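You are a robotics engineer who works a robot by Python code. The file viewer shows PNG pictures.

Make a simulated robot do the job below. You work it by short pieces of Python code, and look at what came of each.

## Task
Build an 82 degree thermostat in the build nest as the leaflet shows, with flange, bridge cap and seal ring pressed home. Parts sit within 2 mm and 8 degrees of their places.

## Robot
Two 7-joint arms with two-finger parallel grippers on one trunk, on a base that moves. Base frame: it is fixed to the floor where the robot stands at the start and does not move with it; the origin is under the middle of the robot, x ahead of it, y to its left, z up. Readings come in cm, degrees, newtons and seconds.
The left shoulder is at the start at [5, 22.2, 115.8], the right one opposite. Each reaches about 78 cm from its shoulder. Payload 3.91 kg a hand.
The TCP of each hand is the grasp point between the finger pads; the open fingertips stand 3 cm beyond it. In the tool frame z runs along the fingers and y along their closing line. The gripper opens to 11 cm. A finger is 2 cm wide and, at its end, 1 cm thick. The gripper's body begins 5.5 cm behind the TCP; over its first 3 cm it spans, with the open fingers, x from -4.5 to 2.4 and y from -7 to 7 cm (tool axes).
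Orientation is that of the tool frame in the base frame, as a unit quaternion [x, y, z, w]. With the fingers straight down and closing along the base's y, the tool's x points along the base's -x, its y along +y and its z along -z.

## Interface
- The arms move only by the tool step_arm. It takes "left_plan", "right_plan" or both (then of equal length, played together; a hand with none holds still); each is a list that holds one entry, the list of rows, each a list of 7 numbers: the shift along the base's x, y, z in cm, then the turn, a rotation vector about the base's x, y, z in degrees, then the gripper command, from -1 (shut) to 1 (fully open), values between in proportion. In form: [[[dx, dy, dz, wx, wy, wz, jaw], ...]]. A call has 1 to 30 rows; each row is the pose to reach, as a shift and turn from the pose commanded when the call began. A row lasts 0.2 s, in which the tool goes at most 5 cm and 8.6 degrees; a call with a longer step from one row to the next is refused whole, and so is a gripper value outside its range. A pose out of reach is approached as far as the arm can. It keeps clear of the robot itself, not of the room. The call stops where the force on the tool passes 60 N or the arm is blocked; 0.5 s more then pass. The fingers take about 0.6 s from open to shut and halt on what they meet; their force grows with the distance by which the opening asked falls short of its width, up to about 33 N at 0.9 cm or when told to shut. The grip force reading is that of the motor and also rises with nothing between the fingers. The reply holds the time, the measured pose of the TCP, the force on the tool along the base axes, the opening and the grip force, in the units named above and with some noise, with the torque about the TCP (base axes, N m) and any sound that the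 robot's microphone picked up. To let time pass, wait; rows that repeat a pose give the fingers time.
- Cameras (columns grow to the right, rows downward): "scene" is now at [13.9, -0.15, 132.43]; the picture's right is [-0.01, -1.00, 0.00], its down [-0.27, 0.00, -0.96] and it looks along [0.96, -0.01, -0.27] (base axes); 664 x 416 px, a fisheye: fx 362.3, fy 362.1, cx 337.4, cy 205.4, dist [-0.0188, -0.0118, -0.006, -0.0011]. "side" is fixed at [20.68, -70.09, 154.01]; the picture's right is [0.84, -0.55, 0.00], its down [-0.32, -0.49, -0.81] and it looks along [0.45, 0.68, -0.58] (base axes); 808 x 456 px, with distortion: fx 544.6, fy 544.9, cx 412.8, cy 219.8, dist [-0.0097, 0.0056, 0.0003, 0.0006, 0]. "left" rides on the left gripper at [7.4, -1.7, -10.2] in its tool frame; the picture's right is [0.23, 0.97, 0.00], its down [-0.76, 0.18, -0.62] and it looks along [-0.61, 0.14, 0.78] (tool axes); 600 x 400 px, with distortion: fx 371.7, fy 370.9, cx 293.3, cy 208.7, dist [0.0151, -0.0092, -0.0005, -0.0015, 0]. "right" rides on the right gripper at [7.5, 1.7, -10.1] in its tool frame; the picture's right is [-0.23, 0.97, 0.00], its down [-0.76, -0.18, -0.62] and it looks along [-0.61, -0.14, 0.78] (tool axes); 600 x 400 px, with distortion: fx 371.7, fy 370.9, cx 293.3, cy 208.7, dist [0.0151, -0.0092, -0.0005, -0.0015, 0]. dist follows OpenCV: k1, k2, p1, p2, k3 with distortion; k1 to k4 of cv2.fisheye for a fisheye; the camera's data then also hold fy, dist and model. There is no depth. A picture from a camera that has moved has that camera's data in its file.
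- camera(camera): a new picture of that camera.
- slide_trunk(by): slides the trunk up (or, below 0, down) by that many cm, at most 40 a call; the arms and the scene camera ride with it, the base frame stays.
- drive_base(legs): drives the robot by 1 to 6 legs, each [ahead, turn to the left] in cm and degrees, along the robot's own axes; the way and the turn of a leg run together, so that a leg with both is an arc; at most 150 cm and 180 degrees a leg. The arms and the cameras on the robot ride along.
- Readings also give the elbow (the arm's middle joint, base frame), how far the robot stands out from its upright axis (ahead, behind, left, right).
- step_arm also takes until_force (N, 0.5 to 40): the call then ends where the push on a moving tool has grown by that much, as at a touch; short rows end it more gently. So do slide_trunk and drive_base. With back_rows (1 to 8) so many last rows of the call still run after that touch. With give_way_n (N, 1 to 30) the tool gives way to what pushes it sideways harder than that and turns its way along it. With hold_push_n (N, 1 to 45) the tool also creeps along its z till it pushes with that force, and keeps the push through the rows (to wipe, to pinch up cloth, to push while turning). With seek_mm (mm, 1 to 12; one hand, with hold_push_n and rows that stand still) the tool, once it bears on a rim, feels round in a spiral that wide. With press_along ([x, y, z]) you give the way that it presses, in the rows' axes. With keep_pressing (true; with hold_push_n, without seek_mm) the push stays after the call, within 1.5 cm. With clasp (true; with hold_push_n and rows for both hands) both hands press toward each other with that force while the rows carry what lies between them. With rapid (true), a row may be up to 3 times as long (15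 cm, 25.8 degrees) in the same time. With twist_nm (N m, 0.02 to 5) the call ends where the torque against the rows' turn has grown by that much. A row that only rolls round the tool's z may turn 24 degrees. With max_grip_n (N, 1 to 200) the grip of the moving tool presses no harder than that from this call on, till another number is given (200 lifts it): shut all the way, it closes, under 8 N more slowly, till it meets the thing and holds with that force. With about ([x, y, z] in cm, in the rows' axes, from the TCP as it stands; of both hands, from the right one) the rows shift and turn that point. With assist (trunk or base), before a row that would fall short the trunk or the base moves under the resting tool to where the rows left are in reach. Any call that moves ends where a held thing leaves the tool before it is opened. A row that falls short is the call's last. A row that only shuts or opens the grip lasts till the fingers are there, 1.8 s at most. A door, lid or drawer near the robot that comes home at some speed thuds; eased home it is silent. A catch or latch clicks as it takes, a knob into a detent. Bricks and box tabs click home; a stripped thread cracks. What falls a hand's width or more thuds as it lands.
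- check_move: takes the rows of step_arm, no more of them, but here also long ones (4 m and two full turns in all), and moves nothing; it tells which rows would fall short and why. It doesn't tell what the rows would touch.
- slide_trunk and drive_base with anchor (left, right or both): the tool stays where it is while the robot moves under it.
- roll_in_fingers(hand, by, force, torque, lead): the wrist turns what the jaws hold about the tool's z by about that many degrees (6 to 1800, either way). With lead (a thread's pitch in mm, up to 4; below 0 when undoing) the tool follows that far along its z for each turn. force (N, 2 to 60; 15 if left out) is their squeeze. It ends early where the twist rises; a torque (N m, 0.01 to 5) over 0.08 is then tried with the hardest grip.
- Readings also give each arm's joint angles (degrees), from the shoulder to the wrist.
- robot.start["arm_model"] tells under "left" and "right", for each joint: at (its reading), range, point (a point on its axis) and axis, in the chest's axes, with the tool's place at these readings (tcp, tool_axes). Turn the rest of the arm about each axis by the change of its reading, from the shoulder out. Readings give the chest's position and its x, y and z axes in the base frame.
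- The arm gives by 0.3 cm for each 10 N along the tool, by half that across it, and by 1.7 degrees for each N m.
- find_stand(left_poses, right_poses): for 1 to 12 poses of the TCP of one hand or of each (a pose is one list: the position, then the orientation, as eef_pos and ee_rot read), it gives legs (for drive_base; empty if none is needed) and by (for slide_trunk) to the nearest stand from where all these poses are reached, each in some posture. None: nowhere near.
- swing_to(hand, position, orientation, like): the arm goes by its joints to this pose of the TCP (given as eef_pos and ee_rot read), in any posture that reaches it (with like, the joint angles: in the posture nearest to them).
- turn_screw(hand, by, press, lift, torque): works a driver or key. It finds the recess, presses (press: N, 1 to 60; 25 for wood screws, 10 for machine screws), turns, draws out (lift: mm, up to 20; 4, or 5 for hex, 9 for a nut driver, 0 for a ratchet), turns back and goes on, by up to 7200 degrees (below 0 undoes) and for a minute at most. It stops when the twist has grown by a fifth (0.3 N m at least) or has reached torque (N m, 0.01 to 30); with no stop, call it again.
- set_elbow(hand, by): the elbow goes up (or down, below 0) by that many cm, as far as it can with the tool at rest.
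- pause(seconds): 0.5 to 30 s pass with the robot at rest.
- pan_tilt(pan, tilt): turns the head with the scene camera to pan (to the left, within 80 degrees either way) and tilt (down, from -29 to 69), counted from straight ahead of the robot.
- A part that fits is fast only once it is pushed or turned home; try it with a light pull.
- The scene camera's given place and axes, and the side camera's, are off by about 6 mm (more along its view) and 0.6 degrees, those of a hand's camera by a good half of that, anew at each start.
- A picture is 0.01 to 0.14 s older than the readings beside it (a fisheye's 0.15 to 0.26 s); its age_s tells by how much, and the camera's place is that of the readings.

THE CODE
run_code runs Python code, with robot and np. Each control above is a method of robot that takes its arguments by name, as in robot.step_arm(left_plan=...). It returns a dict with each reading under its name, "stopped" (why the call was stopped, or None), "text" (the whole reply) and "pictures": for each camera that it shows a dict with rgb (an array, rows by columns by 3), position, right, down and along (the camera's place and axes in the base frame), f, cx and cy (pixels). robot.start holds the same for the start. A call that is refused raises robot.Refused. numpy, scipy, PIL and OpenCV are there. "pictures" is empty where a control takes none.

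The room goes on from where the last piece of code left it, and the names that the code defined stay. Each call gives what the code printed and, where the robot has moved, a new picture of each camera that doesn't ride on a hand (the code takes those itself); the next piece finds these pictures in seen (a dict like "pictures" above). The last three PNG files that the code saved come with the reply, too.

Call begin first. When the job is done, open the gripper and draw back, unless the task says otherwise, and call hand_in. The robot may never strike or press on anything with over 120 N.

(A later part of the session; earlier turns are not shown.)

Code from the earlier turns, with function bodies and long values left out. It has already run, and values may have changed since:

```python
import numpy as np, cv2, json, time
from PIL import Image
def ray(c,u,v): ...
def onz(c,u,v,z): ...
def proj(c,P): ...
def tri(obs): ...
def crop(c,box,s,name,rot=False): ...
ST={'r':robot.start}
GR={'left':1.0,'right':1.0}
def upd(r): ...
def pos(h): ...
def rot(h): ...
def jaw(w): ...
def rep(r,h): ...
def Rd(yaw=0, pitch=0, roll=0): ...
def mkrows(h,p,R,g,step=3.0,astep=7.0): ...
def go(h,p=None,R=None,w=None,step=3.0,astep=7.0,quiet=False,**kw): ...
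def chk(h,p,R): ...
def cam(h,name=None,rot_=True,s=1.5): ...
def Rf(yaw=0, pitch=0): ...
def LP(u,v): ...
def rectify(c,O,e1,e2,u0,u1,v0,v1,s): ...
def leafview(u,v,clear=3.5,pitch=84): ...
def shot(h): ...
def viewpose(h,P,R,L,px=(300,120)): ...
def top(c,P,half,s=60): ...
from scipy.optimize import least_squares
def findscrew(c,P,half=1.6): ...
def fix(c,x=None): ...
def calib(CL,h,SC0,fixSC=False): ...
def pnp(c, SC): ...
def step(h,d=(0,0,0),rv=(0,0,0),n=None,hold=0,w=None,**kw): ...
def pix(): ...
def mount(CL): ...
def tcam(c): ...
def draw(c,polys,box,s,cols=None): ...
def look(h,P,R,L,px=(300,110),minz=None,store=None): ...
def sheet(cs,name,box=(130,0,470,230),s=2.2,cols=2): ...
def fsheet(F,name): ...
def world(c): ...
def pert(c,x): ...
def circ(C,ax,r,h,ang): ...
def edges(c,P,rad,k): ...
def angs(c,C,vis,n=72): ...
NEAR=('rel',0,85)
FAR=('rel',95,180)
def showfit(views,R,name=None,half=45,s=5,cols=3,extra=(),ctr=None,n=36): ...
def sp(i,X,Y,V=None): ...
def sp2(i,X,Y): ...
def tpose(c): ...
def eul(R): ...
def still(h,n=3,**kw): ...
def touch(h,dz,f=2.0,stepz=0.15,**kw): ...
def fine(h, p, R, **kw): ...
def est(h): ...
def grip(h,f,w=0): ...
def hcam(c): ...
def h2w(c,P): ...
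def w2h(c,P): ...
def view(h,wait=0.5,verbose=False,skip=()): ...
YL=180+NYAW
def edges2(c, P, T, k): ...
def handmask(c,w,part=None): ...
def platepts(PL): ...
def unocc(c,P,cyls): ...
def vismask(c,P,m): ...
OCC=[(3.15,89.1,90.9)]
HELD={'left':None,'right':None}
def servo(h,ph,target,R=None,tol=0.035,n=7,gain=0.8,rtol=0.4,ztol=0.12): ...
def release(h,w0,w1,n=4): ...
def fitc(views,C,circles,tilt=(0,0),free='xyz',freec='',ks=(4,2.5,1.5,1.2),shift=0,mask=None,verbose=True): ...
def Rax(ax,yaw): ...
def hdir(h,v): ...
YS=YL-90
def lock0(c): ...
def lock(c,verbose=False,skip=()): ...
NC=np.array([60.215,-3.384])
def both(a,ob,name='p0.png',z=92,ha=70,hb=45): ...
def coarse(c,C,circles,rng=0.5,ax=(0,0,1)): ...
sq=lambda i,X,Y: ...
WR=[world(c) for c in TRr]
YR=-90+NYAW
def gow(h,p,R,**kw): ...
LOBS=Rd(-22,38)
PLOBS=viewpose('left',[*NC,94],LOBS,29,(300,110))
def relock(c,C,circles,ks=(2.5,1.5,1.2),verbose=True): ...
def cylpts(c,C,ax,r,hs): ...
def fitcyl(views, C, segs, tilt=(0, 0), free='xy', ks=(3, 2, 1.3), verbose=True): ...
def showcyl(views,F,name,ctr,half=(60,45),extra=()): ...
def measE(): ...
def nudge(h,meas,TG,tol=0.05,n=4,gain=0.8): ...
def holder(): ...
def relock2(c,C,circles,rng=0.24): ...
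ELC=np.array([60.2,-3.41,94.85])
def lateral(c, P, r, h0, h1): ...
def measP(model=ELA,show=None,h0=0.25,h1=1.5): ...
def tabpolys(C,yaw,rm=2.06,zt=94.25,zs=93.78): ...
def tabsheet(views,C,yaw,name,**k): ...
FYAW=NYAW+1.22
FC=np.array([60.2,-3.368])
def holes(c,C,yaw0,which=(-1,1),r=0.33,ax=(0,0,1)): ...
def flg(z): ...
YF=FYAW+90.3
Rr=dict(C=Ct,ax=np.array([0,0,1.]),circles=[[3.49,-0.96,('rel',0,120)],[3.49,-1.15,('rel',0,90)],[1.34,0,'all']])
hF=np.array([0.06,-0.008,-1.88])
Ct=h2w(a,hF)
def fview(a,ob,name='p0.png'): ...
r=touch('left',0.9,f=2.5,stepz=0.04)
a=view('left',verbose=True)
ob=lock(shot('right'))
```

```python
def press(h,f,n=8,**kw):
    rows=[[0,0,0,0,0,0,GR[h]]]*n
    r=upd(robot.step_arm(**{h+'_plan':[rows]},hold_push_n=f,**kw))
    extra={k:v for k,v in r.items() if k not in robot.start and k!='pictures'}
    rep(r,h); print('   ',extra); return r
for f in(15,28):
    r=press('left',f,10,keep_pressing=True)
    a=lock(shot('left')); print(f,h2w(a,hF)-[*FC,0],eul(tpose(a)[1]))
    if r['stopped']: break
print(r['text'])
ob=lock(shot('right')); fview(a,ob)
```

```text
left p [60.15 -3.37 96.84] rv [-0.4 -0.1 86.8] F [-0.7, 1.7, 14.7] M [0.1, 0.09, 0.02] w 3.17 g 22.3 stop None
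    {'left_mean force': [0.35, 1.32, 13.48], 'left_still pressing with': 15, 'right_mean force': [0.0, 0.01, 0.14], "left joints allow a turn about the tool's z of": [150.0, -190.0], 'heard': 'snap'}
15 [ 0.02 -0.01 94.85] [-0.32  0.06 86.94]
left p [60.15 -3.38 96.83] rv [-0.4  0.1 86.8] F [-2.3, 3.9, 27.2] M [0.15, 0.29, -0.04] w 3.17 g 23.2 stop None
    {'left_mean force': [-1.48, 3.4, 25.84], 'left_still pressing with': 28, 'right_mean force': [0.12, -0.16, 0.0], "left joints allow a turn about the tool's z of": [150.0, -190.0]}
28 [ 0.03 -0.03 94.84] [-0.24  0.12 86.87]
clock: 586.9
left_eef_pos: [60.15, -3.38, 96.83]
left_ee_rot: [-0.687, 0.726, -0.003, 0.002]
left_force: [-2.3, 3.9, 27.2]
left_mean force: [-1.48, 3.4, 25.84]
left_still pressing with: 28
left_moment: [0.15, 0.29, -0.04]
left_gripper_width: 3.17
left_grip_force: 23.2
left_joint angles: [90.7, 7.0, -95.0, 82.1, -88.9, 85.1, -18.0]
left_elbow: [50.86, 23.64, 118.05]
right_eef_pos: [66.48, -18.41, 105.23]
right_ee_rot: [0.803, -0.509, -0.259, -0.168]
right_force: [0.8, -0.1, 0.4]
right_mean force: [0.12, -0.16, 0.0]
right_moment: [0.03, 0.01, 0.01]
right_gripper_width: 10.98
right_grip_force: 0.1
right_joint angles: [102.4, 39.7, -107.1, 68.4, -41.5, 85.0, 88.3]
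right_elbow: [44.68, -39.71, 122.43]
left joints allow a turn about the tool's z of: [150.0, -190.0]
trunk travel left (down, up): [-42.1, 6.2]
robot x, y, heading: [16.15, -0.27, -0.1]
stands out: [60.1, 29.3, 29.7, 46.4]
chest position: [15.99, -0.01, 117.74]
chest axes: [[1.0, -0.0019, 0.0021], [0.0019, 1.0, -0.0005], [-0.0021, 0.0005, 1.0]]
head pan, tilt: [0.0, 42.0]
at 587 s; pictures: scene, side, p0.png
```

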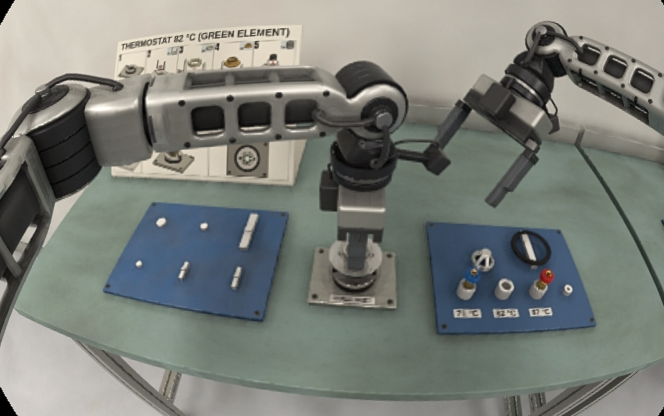

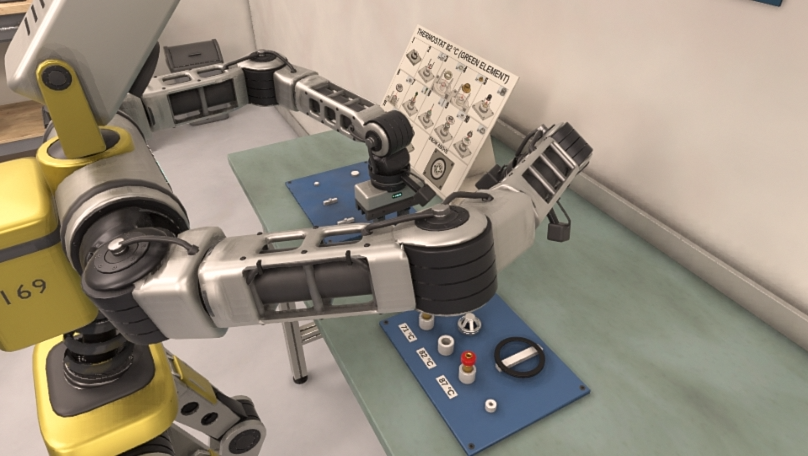

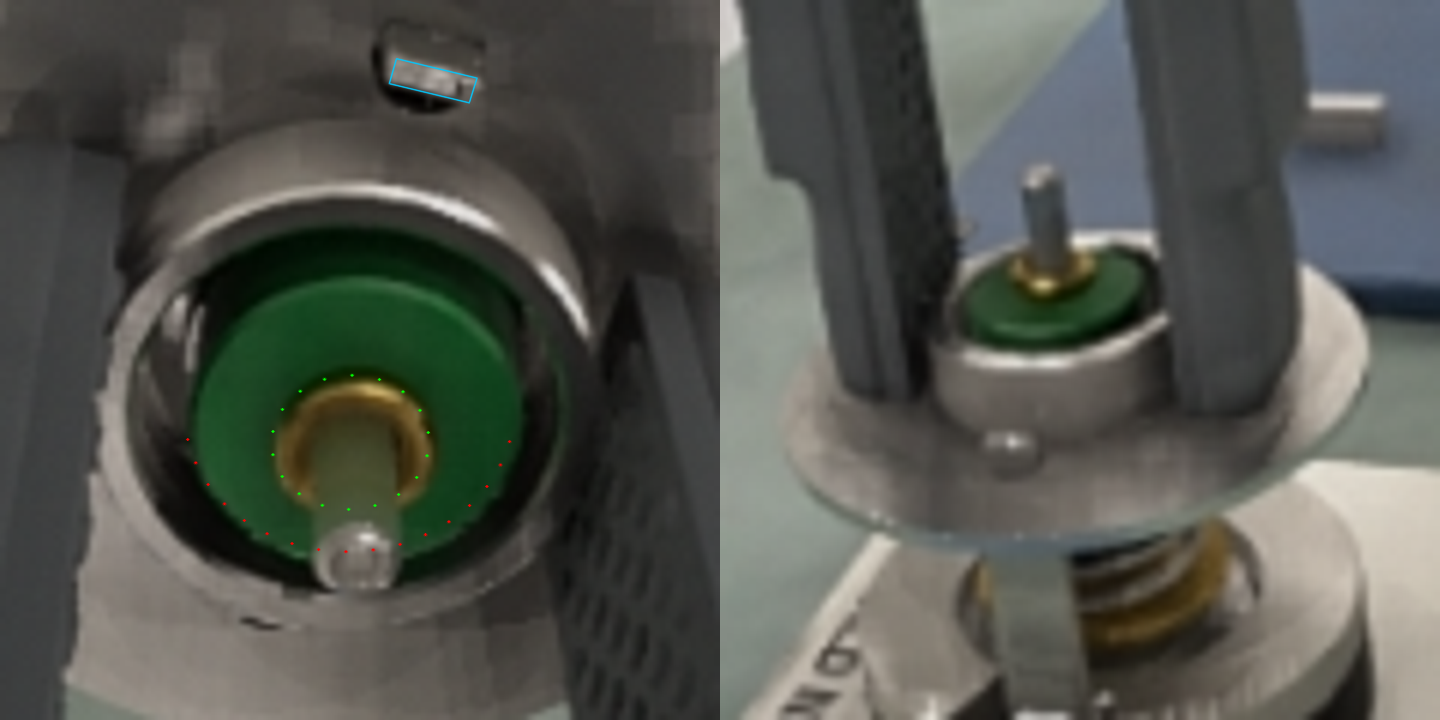

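```python
def unload(h,lim=2.5):
    for i in range(8):
        r=upd(robot.pause(seconds=0.5)); f=r.get(h+'_mean force',r[h+'_force']); print('  force',f,pos(h))
        if f[2]<lim: break
        step(h,(0,0,min(0.3,max(0.06,f[2]*0.02))),n=2,hold=1)
unload('left')
release('left',3.17,5.0,3); HELD['left']=None
r=step('left',(0,0,4.5),n=5); rep(r,'left')
step('left',(0,0,0.5),w=10,hold=2)
OCC[:]=[(3.15,89.1,90.9),(2.3,90.9,93.7),(3.55,93.7,93.95),(1.7,93.9,95.0),(0.4,95.3,96.5)]
A1=view('left',verbose=True)
go('left',[60.8,-3.4,101.5],Rd(YL),quiet=True); A2=view('left',verbose=True)
ob=lock(shot('right'))
FL2=[[1.34,0,'all'],[3.484,-0.96,'all']]
Rfl2=fitc([A1,A2],[*FC,94.85],FL2,free='xyzt',ks=(2.5,1.5,1.2))
showfit([A1,A2],Rfl2,'p0.png',half=90,s=4,n=24)
```

```text
force [-1.77, 3.7, 26.65] [60.15 -3.38 96.83]
  force [0.79, 2.79, 22.49] [60.14 -3.38 96.83]
  force [0.67, 0.06, 16.48] [60.13 -3.37 96.83]
  force [1.28, -1.14, 8.29] [60.13 -3.37 96.83]
  force [1.74, -1.02, 6.97] [60.13 -3.36 96.83]
  force [-0.08, 0.08, 5.68] [60.15 -3.38 96.83]
  force [-0.03, -0.55, 2.14] [60.15 -3.38 96.83]
left p [60.09 -3.36 96.83] rv [ 0.   0.  86.9] F [-1.1, -0.5, 2.2] M [-0.05, 0.02, 0.0] w 5.07 g 0.2 stop None
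left p [ 60.25  -3.35 101.06] rv [-0.1  0.1 86.8] F [-1.0, -0.8, -0.2] M [0.02, 0.0, 0.01] w 5.06 g 0.1 stop None
lock (2, 41) [ 0.02 -0.07 -0.07 -0.13 -0.01  0.02] med 0.17
lock (3, 45) [ 0.    0.05  0.03  0.02  0.05 -0.01] med 0.15
C [60.299, -3.389, 94.881] tilt [ 0.6 -0.4] r,h [(1.34, 0.0), (3.484, -0.96)] med px 0.27 n 245 maxshift 0.0
at 602 s; pictures: scene, side, p0.png
```

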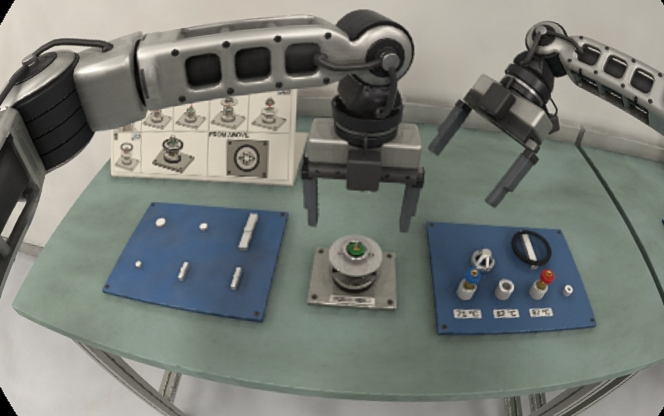

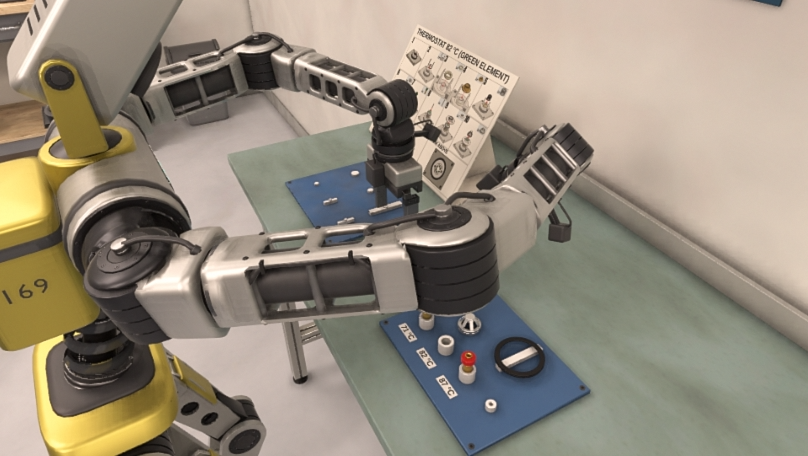

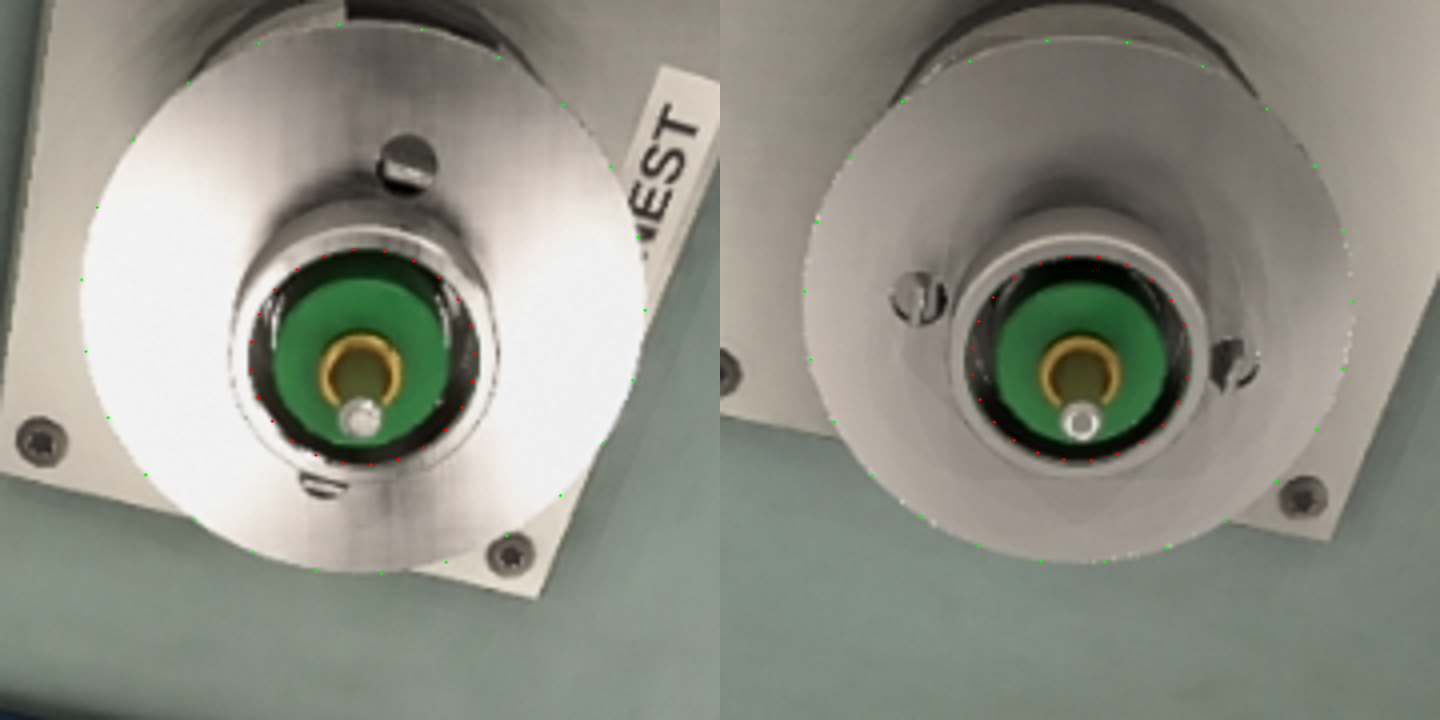

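```python
FLC=Rfl2['C'].copy()
go('left',[58,8,105],Rd(YS),quiet=True,w=8)
go('left',[51,12,108],Rd(10,20),quiet=True)
go('left',PLOBS,LOBS,quiet=True)
go('right',[62,-26,108],Rd(-200),quiet=True,w=9)
gow('right',[62.4,-23.55,99],Rd(YR-90),quiet=True); B1,p,R=est('right')
gow('right',[62.4,-23.55,99],Rd(YR),quiet=True); B2,p,R=est('right')
Vc=[WR[0],WR[7],WR[8],B1,B2]
CAP=[[0.75,0,'all'],[1.9,-1.75,('rel',60,130)],[1.9,-2.65,('rel',0,80),(2,)]]
Rc=fitc(Vc,[62.42,-23.55,91.55],CAP,free='xyz',freec='rh',shift=1,ks=(3,2,1.2))
showfit(Vc,Rc,'p0.png',half=48,s=5,n=18,ctr=[62.42,-23.55,90.3])
```

```text
C [62.332, -23.526, 91.443] tilt [0. 0.] r,h [(0.769, 0.0), (1.846, -1.626), (1.789, -2.489)] med px 0.32 n 466 maxshift 1.3
at 617 s; pictures: scene, side, p0.png
```

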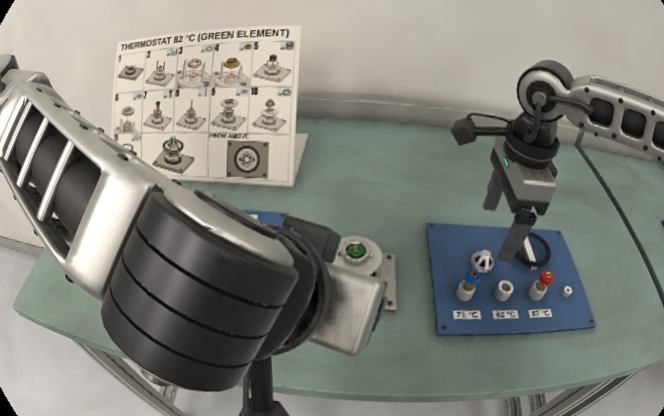

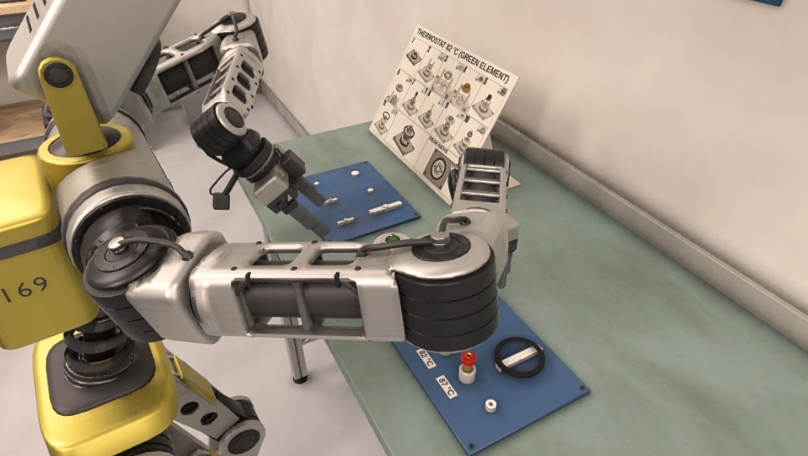

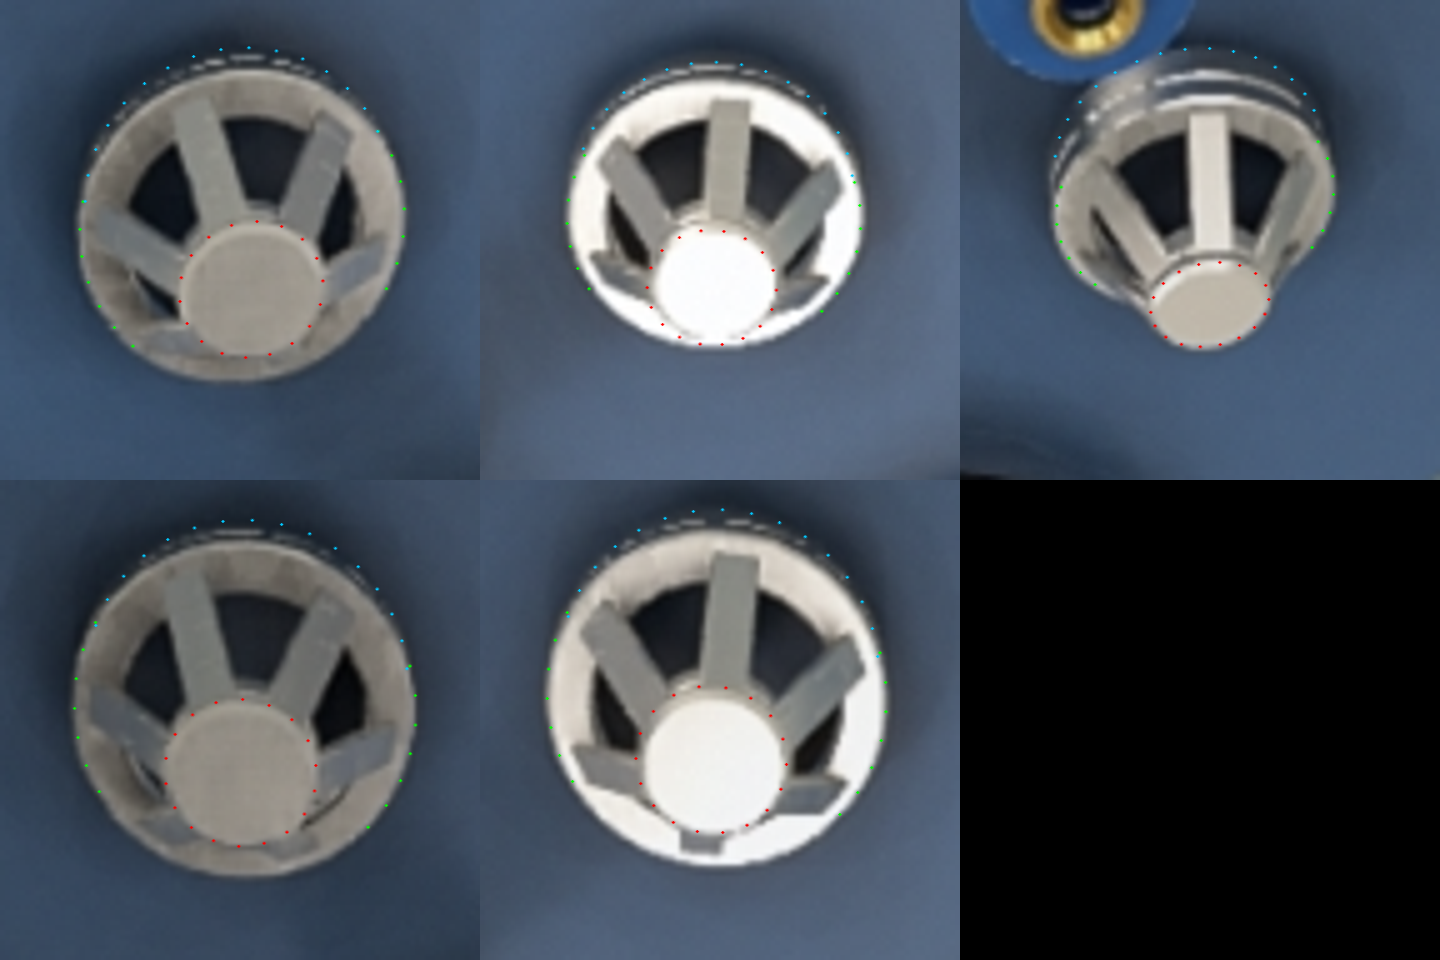

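```python
def unsheet(c,ctr,half,s,X,Y,sh=(0,0)):
    cc=dict(c); cc['cx']+=sh[0]; cc['cy']+=sh[1]
    u,v=np.round(proj(cc,ctr)[0]).astype(int); return cc,(X+0.5)/s-0.5+u-half,(Y+0.5)/s-0.5+v-half
pts=[]
for X,Y in[(737,555),(850,652),(840,797),(700,852),(578,765),(597,617)]:
    cc,u,v=unsheet(B2,[62.42,-23.55,90.3],48,5,X-480,Y-480,Rc['sh'][4]); pts.append(onz(cc,u,v,90.0))
pts=np.array(pts); print(pts.mean(0)); d=pts-pts.mean(0); an=np.degrees(np.arctan2(d[:,1],d[:,0])); print(an,np.linalg.norm(d,axis=1))
SPK=np.degrees(np.angle(np.exp(6j*np.radians(an)).mean()))/6; print('spoke',SPK,'want',(FYAW+90+30)%60-30)
dY=((FYAW+90-SPK)+30)%60-30; print('turn by',dY)
YG=YR-dY
CAPH=[[0.769,0,'all'],[1.846,-1.626,('rel',0,135)]]
def capm(z=91.45,model=CAPH):
    a,p,R=est('right'); t=hcam(a); H=fitc([t],coarse(t,[0,0.12,z-p[2]],model,0.36),model,free='xy',ks=(1.5,1.2)); return a,t,H,p
gow('right',[62.35,-23.53,96],Rd(YG),w=5.6)
a,t,H,p=capm()
r=step('right',hdir('right',[*(H['C'][:2]-[0,0.12]),92.25-p[2]]),n=10,until_force=2.5); rep(r,'right')
a,t,H,p=capm(model=[CAPH[0],[1.846,-1.626,('rel',0,100)]]); print(p)
showfit([t],H,'p0.png',half=100,s=4,n=18)
```

```text
[ 62.35 -23.52  90.  ]
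[  63.75    5.8   -53.58 -115.71 -176.19  123.79] [1.62 1.55 1.66 1.64 1.66 1.58]
spoke 4.639553831716779 want 26.438646251395426
turn by 21.799092419678644
right p [ 62.27 -23.61  95.77] rv [  -0.1   -0.1 -116.4] F [0.2, 0.4, 0.3] M [-0.03, -0.02, -0.03] w 7.23 g 0.5 stop None
C [-0.074, 0.045, -4.473] tilt [0. 0.] r,h [(0.769, 0.0), (1.846, -1.626)] med px 0.23 n 116 maxshift 0.0
right p [ 62.35 -23.59  91.9 ] rv [  -0.1   -0.1 -116.4] F [0.4, -0.4, 0.0] M [-0.01, 0.01, 0.01] w 5.56 g 0.1 stop None
C [0.026, 0.041, -0.797] tilt [0. 0.] r,h [(0.769, 0.0), (1.846, -1.626)] med px 0.26 n 87 maxshift 0.0
[ 62.31 -23.57  92.25]
at 622 s; pictures: scene, side, p0.png
```

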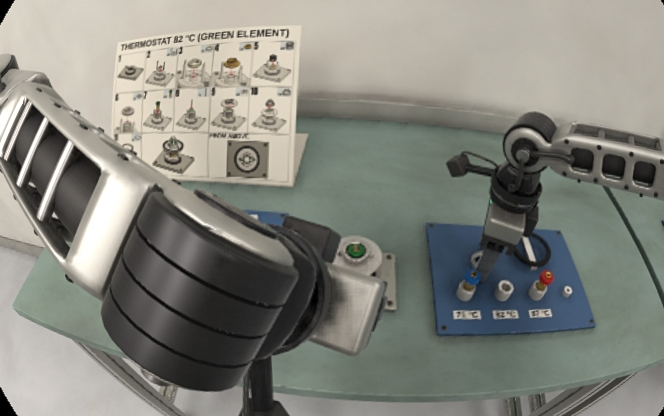

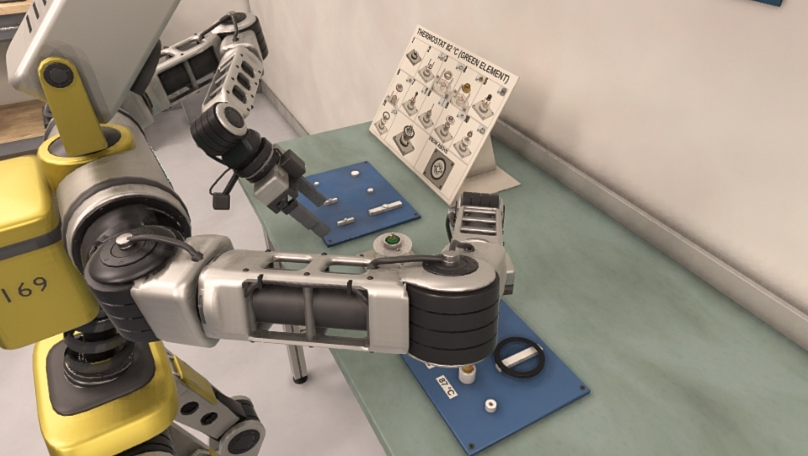

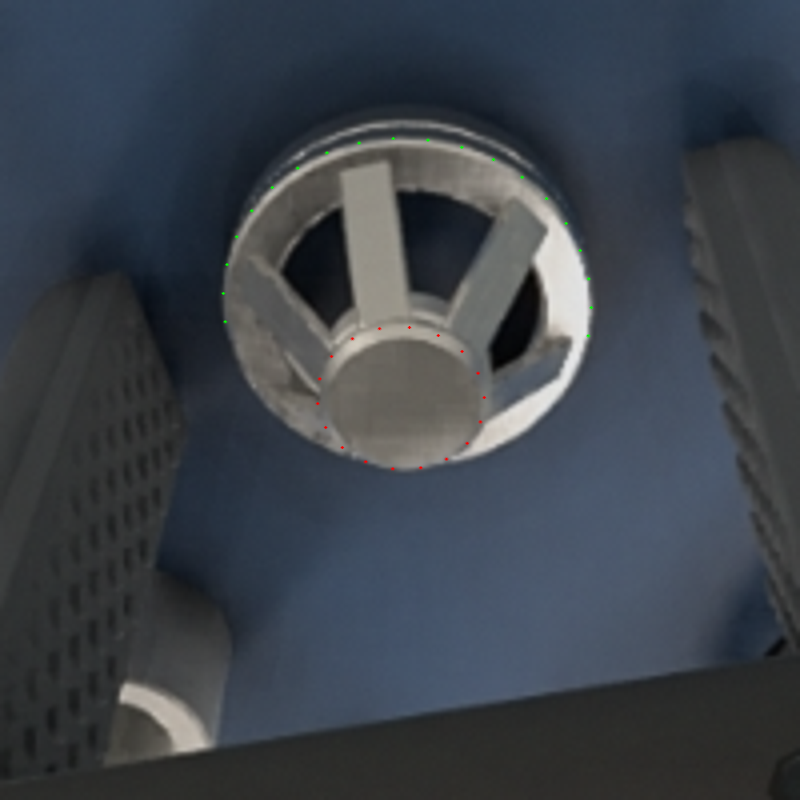

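```python
grip('right',30)
a0,p0,R0=est('right'); print(p0,eul(R0))
step('right',(0,0,1.5),n=5); r=step('right',(0,0,8.5)); rep(r,'right')
upd(robot.pause(seconds=0.5)); a=shot('right'); t=hcam(a)
CAPG=[[0.769,0,'all'],[1.846,-1.626,('abs',(120,240))],[1.846,-1.626,('abs',(-40,55))]]
H=fitc([t],coarse(t,[0,0.12,91.45-p0[2]],CAPG,0.24),CAPG,free='xy',ks=(1.5,1.2)); H2=fitc([t],H['C'],CAPG,free='xyzt',ks=(1.5,1.2))
hC=H['C'].copy(); phC=np.array([hC[0],hC[1],88.9-p0[2]]); HELD['right']=(1.95,0.6,3.4)
gow('right',[60.5,-12,103],Rd(YR),quiet=True)
gow('right',[60.2,-3.4,101.2],Rd(YR))
a=servo('right',phC,[*FLC[:2],97.2],Rd(YR),n=3,tol=0.08)
ob=lock(shot('left'))
FLN=[[3.484,-0.96,('rel',0,70)]]
a2=relock2(a,FLC,FLN,0.2); ob2=relock2(ob,FLC,[[3.484,-0.96,('rel',60,120)],[1.34,0,NEAR]],0.2)
Ct=h2w(a2,hC); print(Ct)
Rr=dict(C=Ct,ax=np.array([0,0,1.]),circles=[[1.846,-1.626,('rel',0,110)],[1.846,-2.53,('rel',0,110)]])
ex=[circ(FLC,[0,0,1],r_,h_,np.arange(0,360,10))[0] for r_,h_ in((3.484,-0.96),(1.58,-0.05))]
Image.fromarray(np.hstack([showfit([a2],Rr,None,half=90,s=4,n=18,extra=ex,ctr=FLC+[0,0,1]),showfit([ob2],Rr,None,half=60,s=6,n=18,extra=ex,ctr=FLC+[0,0,1.5])])).save('p0.png')
```

```text
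right p [ 62.34 -23.6   91.95] rv [  -0.2   -0.  -116.4] F [-0.4, 0.3, 0.7] M [-0.01, -0.01, -0.04] w 3.57 g 33.5 stop None
[ 62.31 -23.57  92.25] [  -0.14    0.06 -116.46]
right p [ 62.5  -23.63 102.21] rv [  -0.1    0.1 -116.4] F [0.3, 0.5, -0.4] M [0.0, -0.01, 0.02] w 3.57 g 32.9 stop None
C [0.025, 0.126, -0.797] tilt [0. 0.] r,h [(0.769, 0.0), (1.846, -1.626), (1.846, -1.626)] med px 0.22 n 100 maxshift 0.0
C [0.004, 0.149, -0.76] tilt [-0.2  1.1] r,h [(0.769, 0.0), (1.846, -1.626), (1.846, -1.626)] med px 0.18 n 103 maxshift 0.0
right p [ 60.19  -3.41 100.99] rv [  0.1   0.1 -95.1] F [0.0, -0.1, -0.7] M [0.04, 0.0, -0.02] w 3.57 g 33.2 stop None
  0 (0, 26) err [-0.05, 0.158, -0.602] rv [-0.1  -0.    0.35] tcp [ 60.23  -3.52 101.15]
  1 (0, 28) err [-0.041, 0.034, -0.081] rv [0.01 0.1  0.31] tcp [ 60.21  -3.39 100.63]
  relock right [0.039, -0.148] 0.11 21
  relock left [-0.157, 0.039] 0.12 58
[60.3  -3.28 99.83]
at 631 s; pictures: scene, side, p0.png
```

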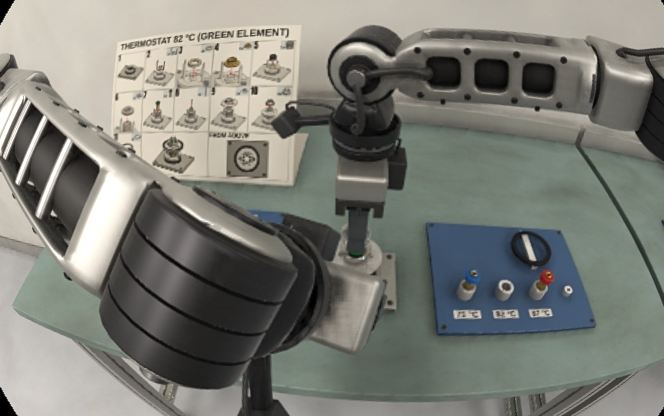

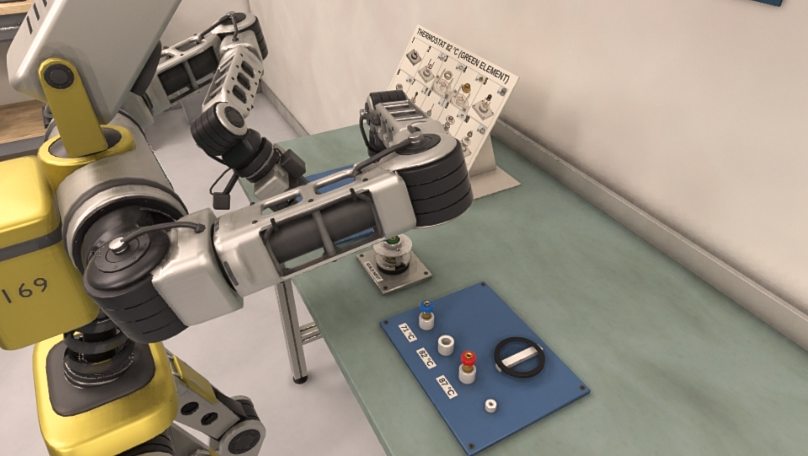

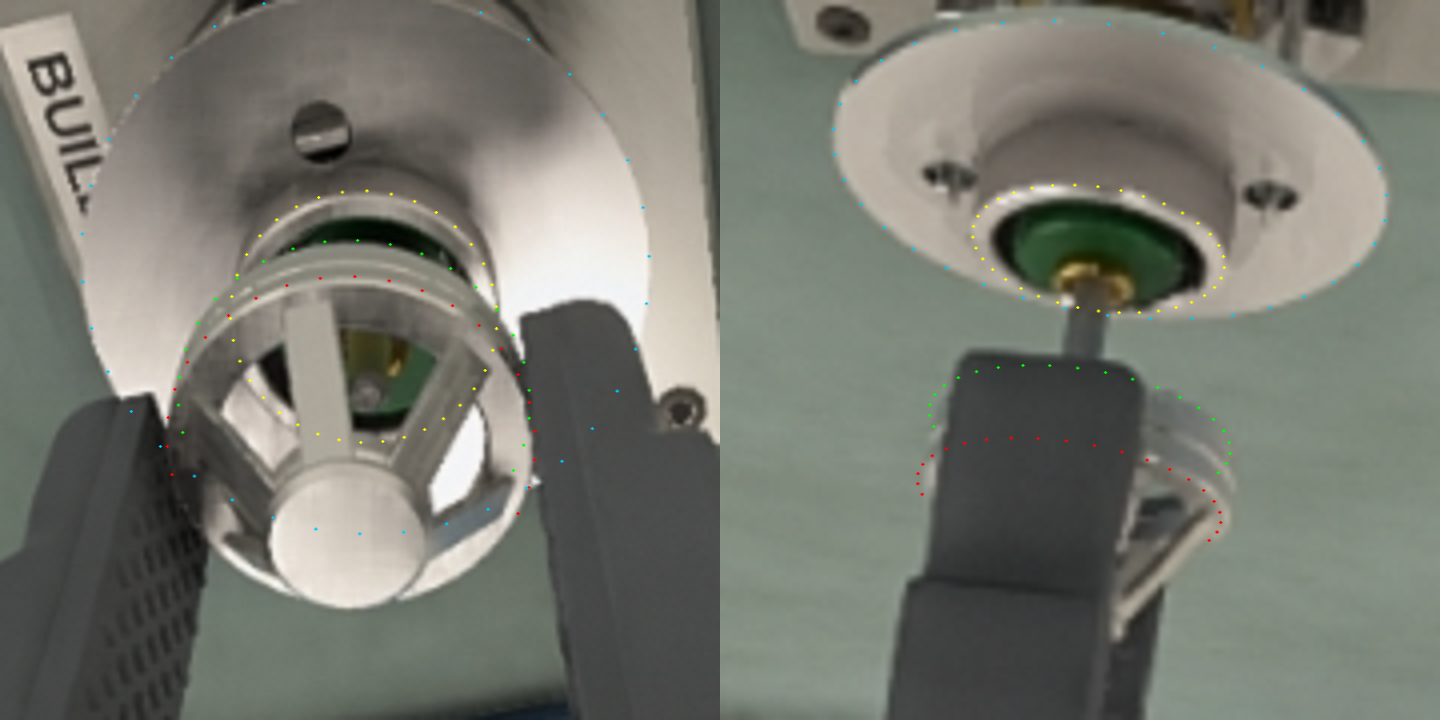

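```python
def latcirc(c,C,circles,ks=(2.5,1.5,1.2)):
    # shift of the circles sideways in the observer's view (and up)
    s=np.cross(C-c['position'],[0,0,1]); s/=np.linalg.norm(s); x=np.zeros(2)
    for k in ks:
        D=[]
        for r,h,vis in circles:
            an=angs(c,C,vis); P,rad=circ(C+x[0]*s+[0,0,x[1]],[0,0,1],r,h,an); e,n,ok=edges2(c,P,np.cross([0,0,1],rad),k); D.append((r,h,an,e,n,ok))
        f=lambda x:np.concatenate([((proj(c,circ(C+x[0]*s+[0,0,x[1]],[0,0,1],r,h,an)[0])-e)*n).sum(1)[ok] for r,h,an,e,n,ok in D]+[[x[1]*8]])
        x=least_squares(f,x,loss='soft_l1',f_scale=0.5).x
    return x,s,sum(int(d[5].sum()) for d in D)
def measC(show=None):
    a=view('right'); ob=lock(shot('left'))
    a2=relock2(a,FLC,[[3.484,-0.96,('rel',0,62)]],0.24); ob2=relock2(ob,FLC,[[3.484,-0.96,('rel',60,120)],[3.484,-1.1,('rel',0,60)]],0.24)
    Ct=h2w(a2,hC); ydir=tpose(a2)[1].apply([1,0,0]); ydir[2]=0
    C1=Ct+ydir*0.09
    A=('abs',(55,85))
    x,s,n=latcirc(ob2,C1,[[1.846,-1.68,A],[1.846,-2.45,A],[1.846,-2.05,('abs',(62,76))]])
    C2=C1+ydir*x[0]/(ydir@s); P=C2+[0,0,phC[2]-hC[2]]
    print('  own',np.round(Ct-[*FLC[:2],2.55],3).tolist(),'obs',np.round(x,3),n,'-> both',np.round(P-[*FLC[:2],0],3).tolist())
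    if show:
        Rr=dict(C=C2,ax=np.array([0,0,1.]),circles=[[1.846,-1.626,('rel',0,110)],[1.846,-2.53,('rel',0,110)]])
        ex=[circ(FLC,[0,0,1],r_,h_,np.arange(0,360,10))[0] for r_,h_ in((3.484,-0.96),(1.6,-0.9))]
        Image.fromarray(np.hstack([showfit([a2],dict(Rr,C=Ct),None,half=90,s=4,n=18,extra=ex,ctr=FLC),showfit([ob2],Rr,None,half=45,s=8,n=18,extra=ex,ctr=FLC+[0,0,0.5])])).save(show)
    return a2,P
r=step('right',(0,-0.2,-1.9),n=8,until_force=2.5); rep(r,'right')
a,P=measC('p0.png')
```

```text
right p [60.33 -3.27 98.53] rv [  0.1   0.1 -95.1] F [-0.2, -0.2, -0.6] M [-0.02, -0.01, 0.03] w 3.57 g 33.1 stop None
  relock right [0.048, -0.173] 0.19 18
  relock left [-0.245, 0.056] 0.1 44
  own [0.008, 0.064, 95.382] obs [-0.02  0.04] 9 -> both [0.017, 0.172, 95.382]
at 634 s; pictures: scene, side, p0.png
```

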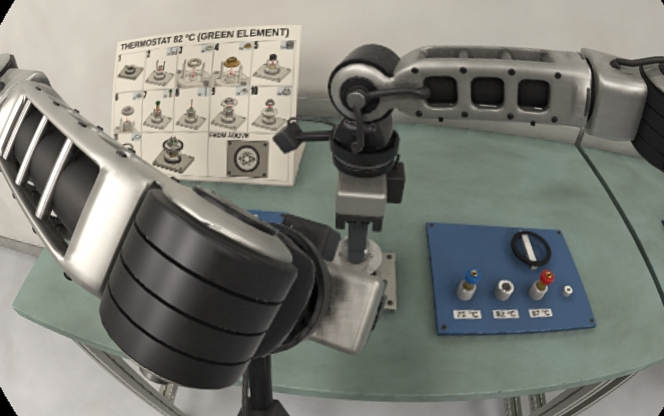

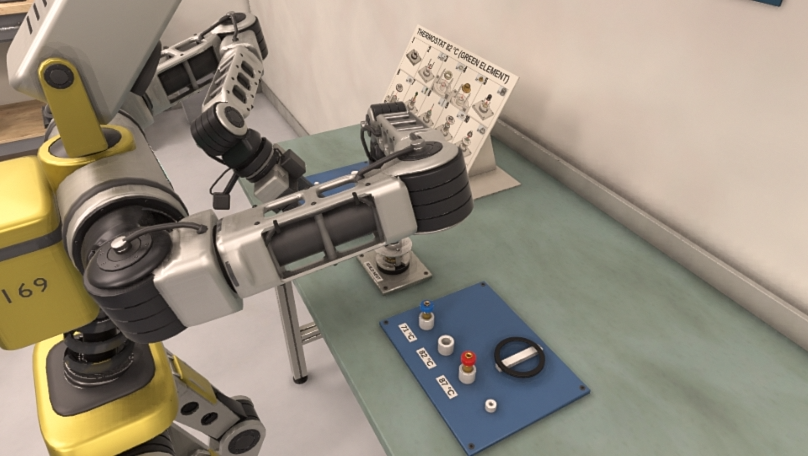

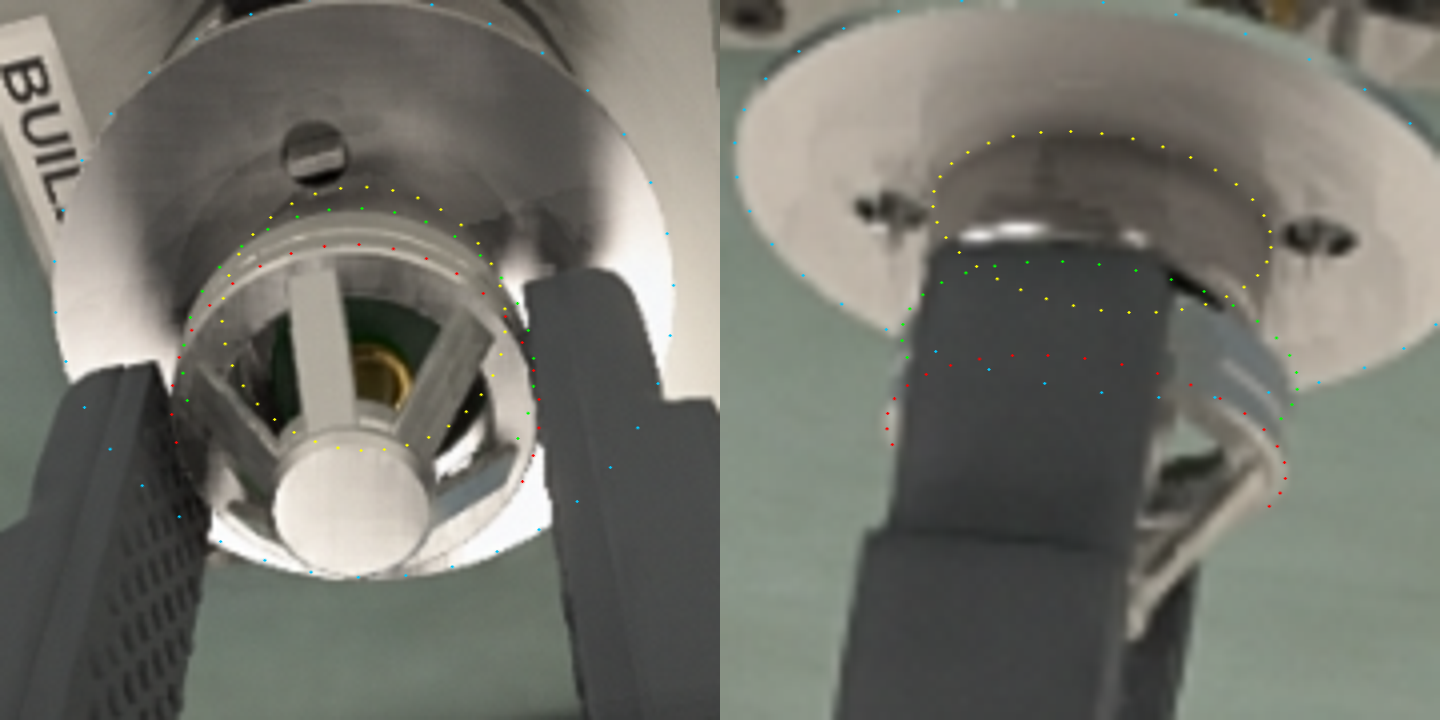

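```python
def measC2():
    a=view('right'); a2=relock2(a,FLC,[[3.484,-0.96,('rel',0,62)]],0.24); P=h2w(a2,phC)+[0.007,0.08,0]; print('  ',np.round(P-[*FLC[:2],0],3).tolist(),eul(tpose(a2)[1])); return a2,P
step('right',(0,-0.1,-0.25),n=2,hold=1)
a,P=nudge('right',measC2,FLC[:2],tol=0.05,n=4,gain=0.7)
r=touch('right',1.1,f=2.5,stepz=0.04)
a,P=measC('p0.png'); rep(ST['r'],'right')
```

```text
relock right [0.05, -0.164] 0.15 19
   [0.009, 0.001, 95.148] [  0.1   -0.03 -95.11]
right p [60.32 -3.36 97.5 ] rv [  0.1   0.1 -95.1] F [0.4, 0.6, 1.7] M [0.01, 0.01, 0.03] w 3.57 g 33.3 stop stopped in row 23 (right hand): the force on the tool changed by as much as was asked; the commanded pose now lies on the row's line, as far along as the tool got
  relock right [0.052, -0.18] 0.14 16
  relock left [-0.246, 0.074] 0.11 44
  own [-0.013, -0.044, 94.293] obs [0.01 0.21] 14 -> both [-0.005, 0.039, 94.293]
right p [60.32 -3.36 97.5 ] rv [  0.1   0.1 -95.1] F [-0.3, 0.4, 0.5] M [-0.01, 0.0, 0.01] w 3.57 g 33.1 stop None
at 640 s; pictures: scene, side, p0.png
```

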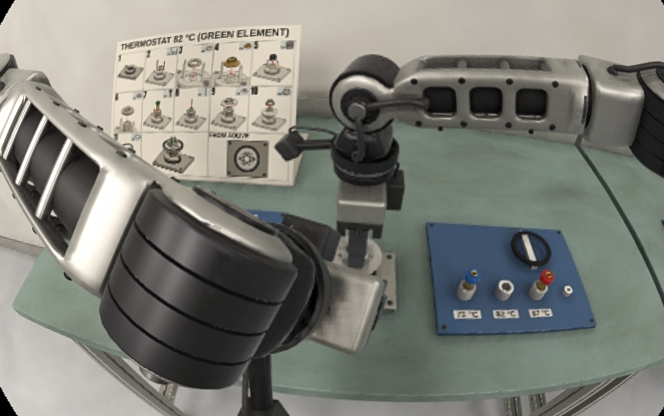

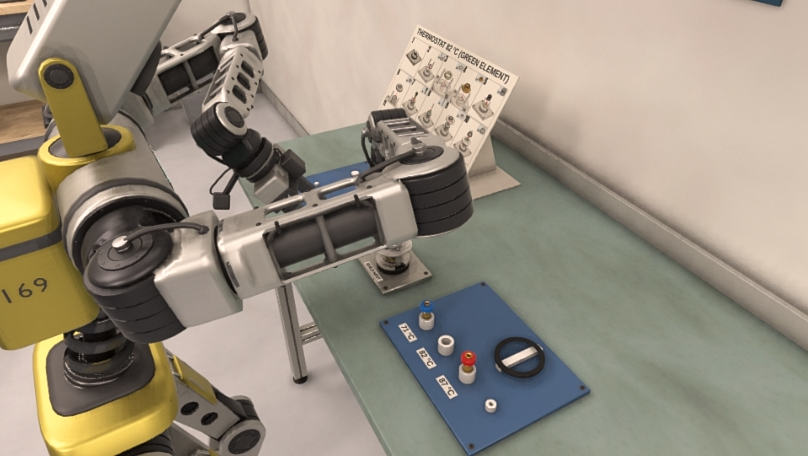

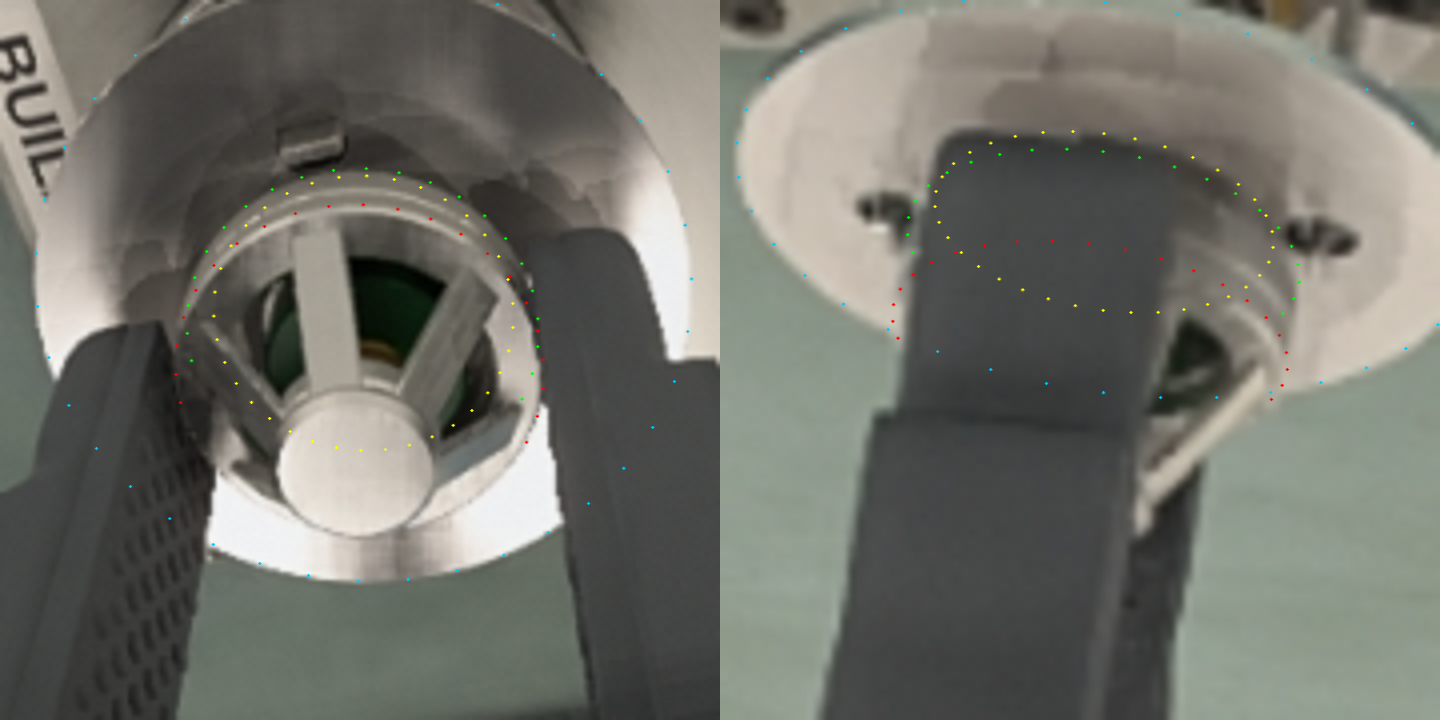

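```python
for f in(14,24):
    r=press('right',f,10,keep_pressing=True)
    a=lock(shot('right')); print(f,h2w(a,phC)-[*FLC[:2],0],eul(tpose(a)[1]))
    H=fitc([hcam(a)],hC,CAPG,free='xy',ks=(2,1.5,1.2))
    if r['stopped']: break
ob=lock(shot('left')); both(a,ob,z=95,ha=90,hb=55)
```

```text
right p [60.33 -3.39 97.49] rv [  0.2   0.2 -95.1] F [-0.8, -2.9, 15.4] M [-0.01, 0.1, 0.01] w 3.57 g 32.5 stop None
    {'left_mean force': [-0.07, 0.14, 0.06], 'right_mean force': [-1.22, -2.0, 12.95], 'right_still pressing with': 14, "right joints allow a turn about the tool's z of": [190.0, -160.0], 'heard': 'snap'}
14 [ 0.05 -0.25 94.29] [  0.09   0.22 -95.12]
C [0.018, 0.161, -0.797] tilt [0. 0.] r,h [(0.769, 0.0), (1.846, -1.626), (1.846, -1.626)] med px 0.27 n 92 maxshift 0.0
right p [60.31 -3.39 97.07] rv [  0.5   0.4 -95.1] F [-1.1, -2.1, 21.2] M [0.04, 0.03, 0.01] w 3.6 g 32.6 stop None
    {'left_mean force': [-0.18, -0.11, 0.17], 'right_mean force': [-1.73, -2.76, 20.52], 'right_still pressing with': 24, "right joints allow a turn about the tool's z of": [190.0, -160.0]}
24 [ 0.07 -0.15 93.88] [  0.5    0.33 -95.2 ]
C [-0.015, 0.181, -0.797] tilt [0. 0.] r,h [(0.769, 0.0), (1.846, -1.626), (1.846, -1.626)] med px 0.38 n 55 maxshift 0.0
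at 645 s; pictures: scene, side, p0.png
```

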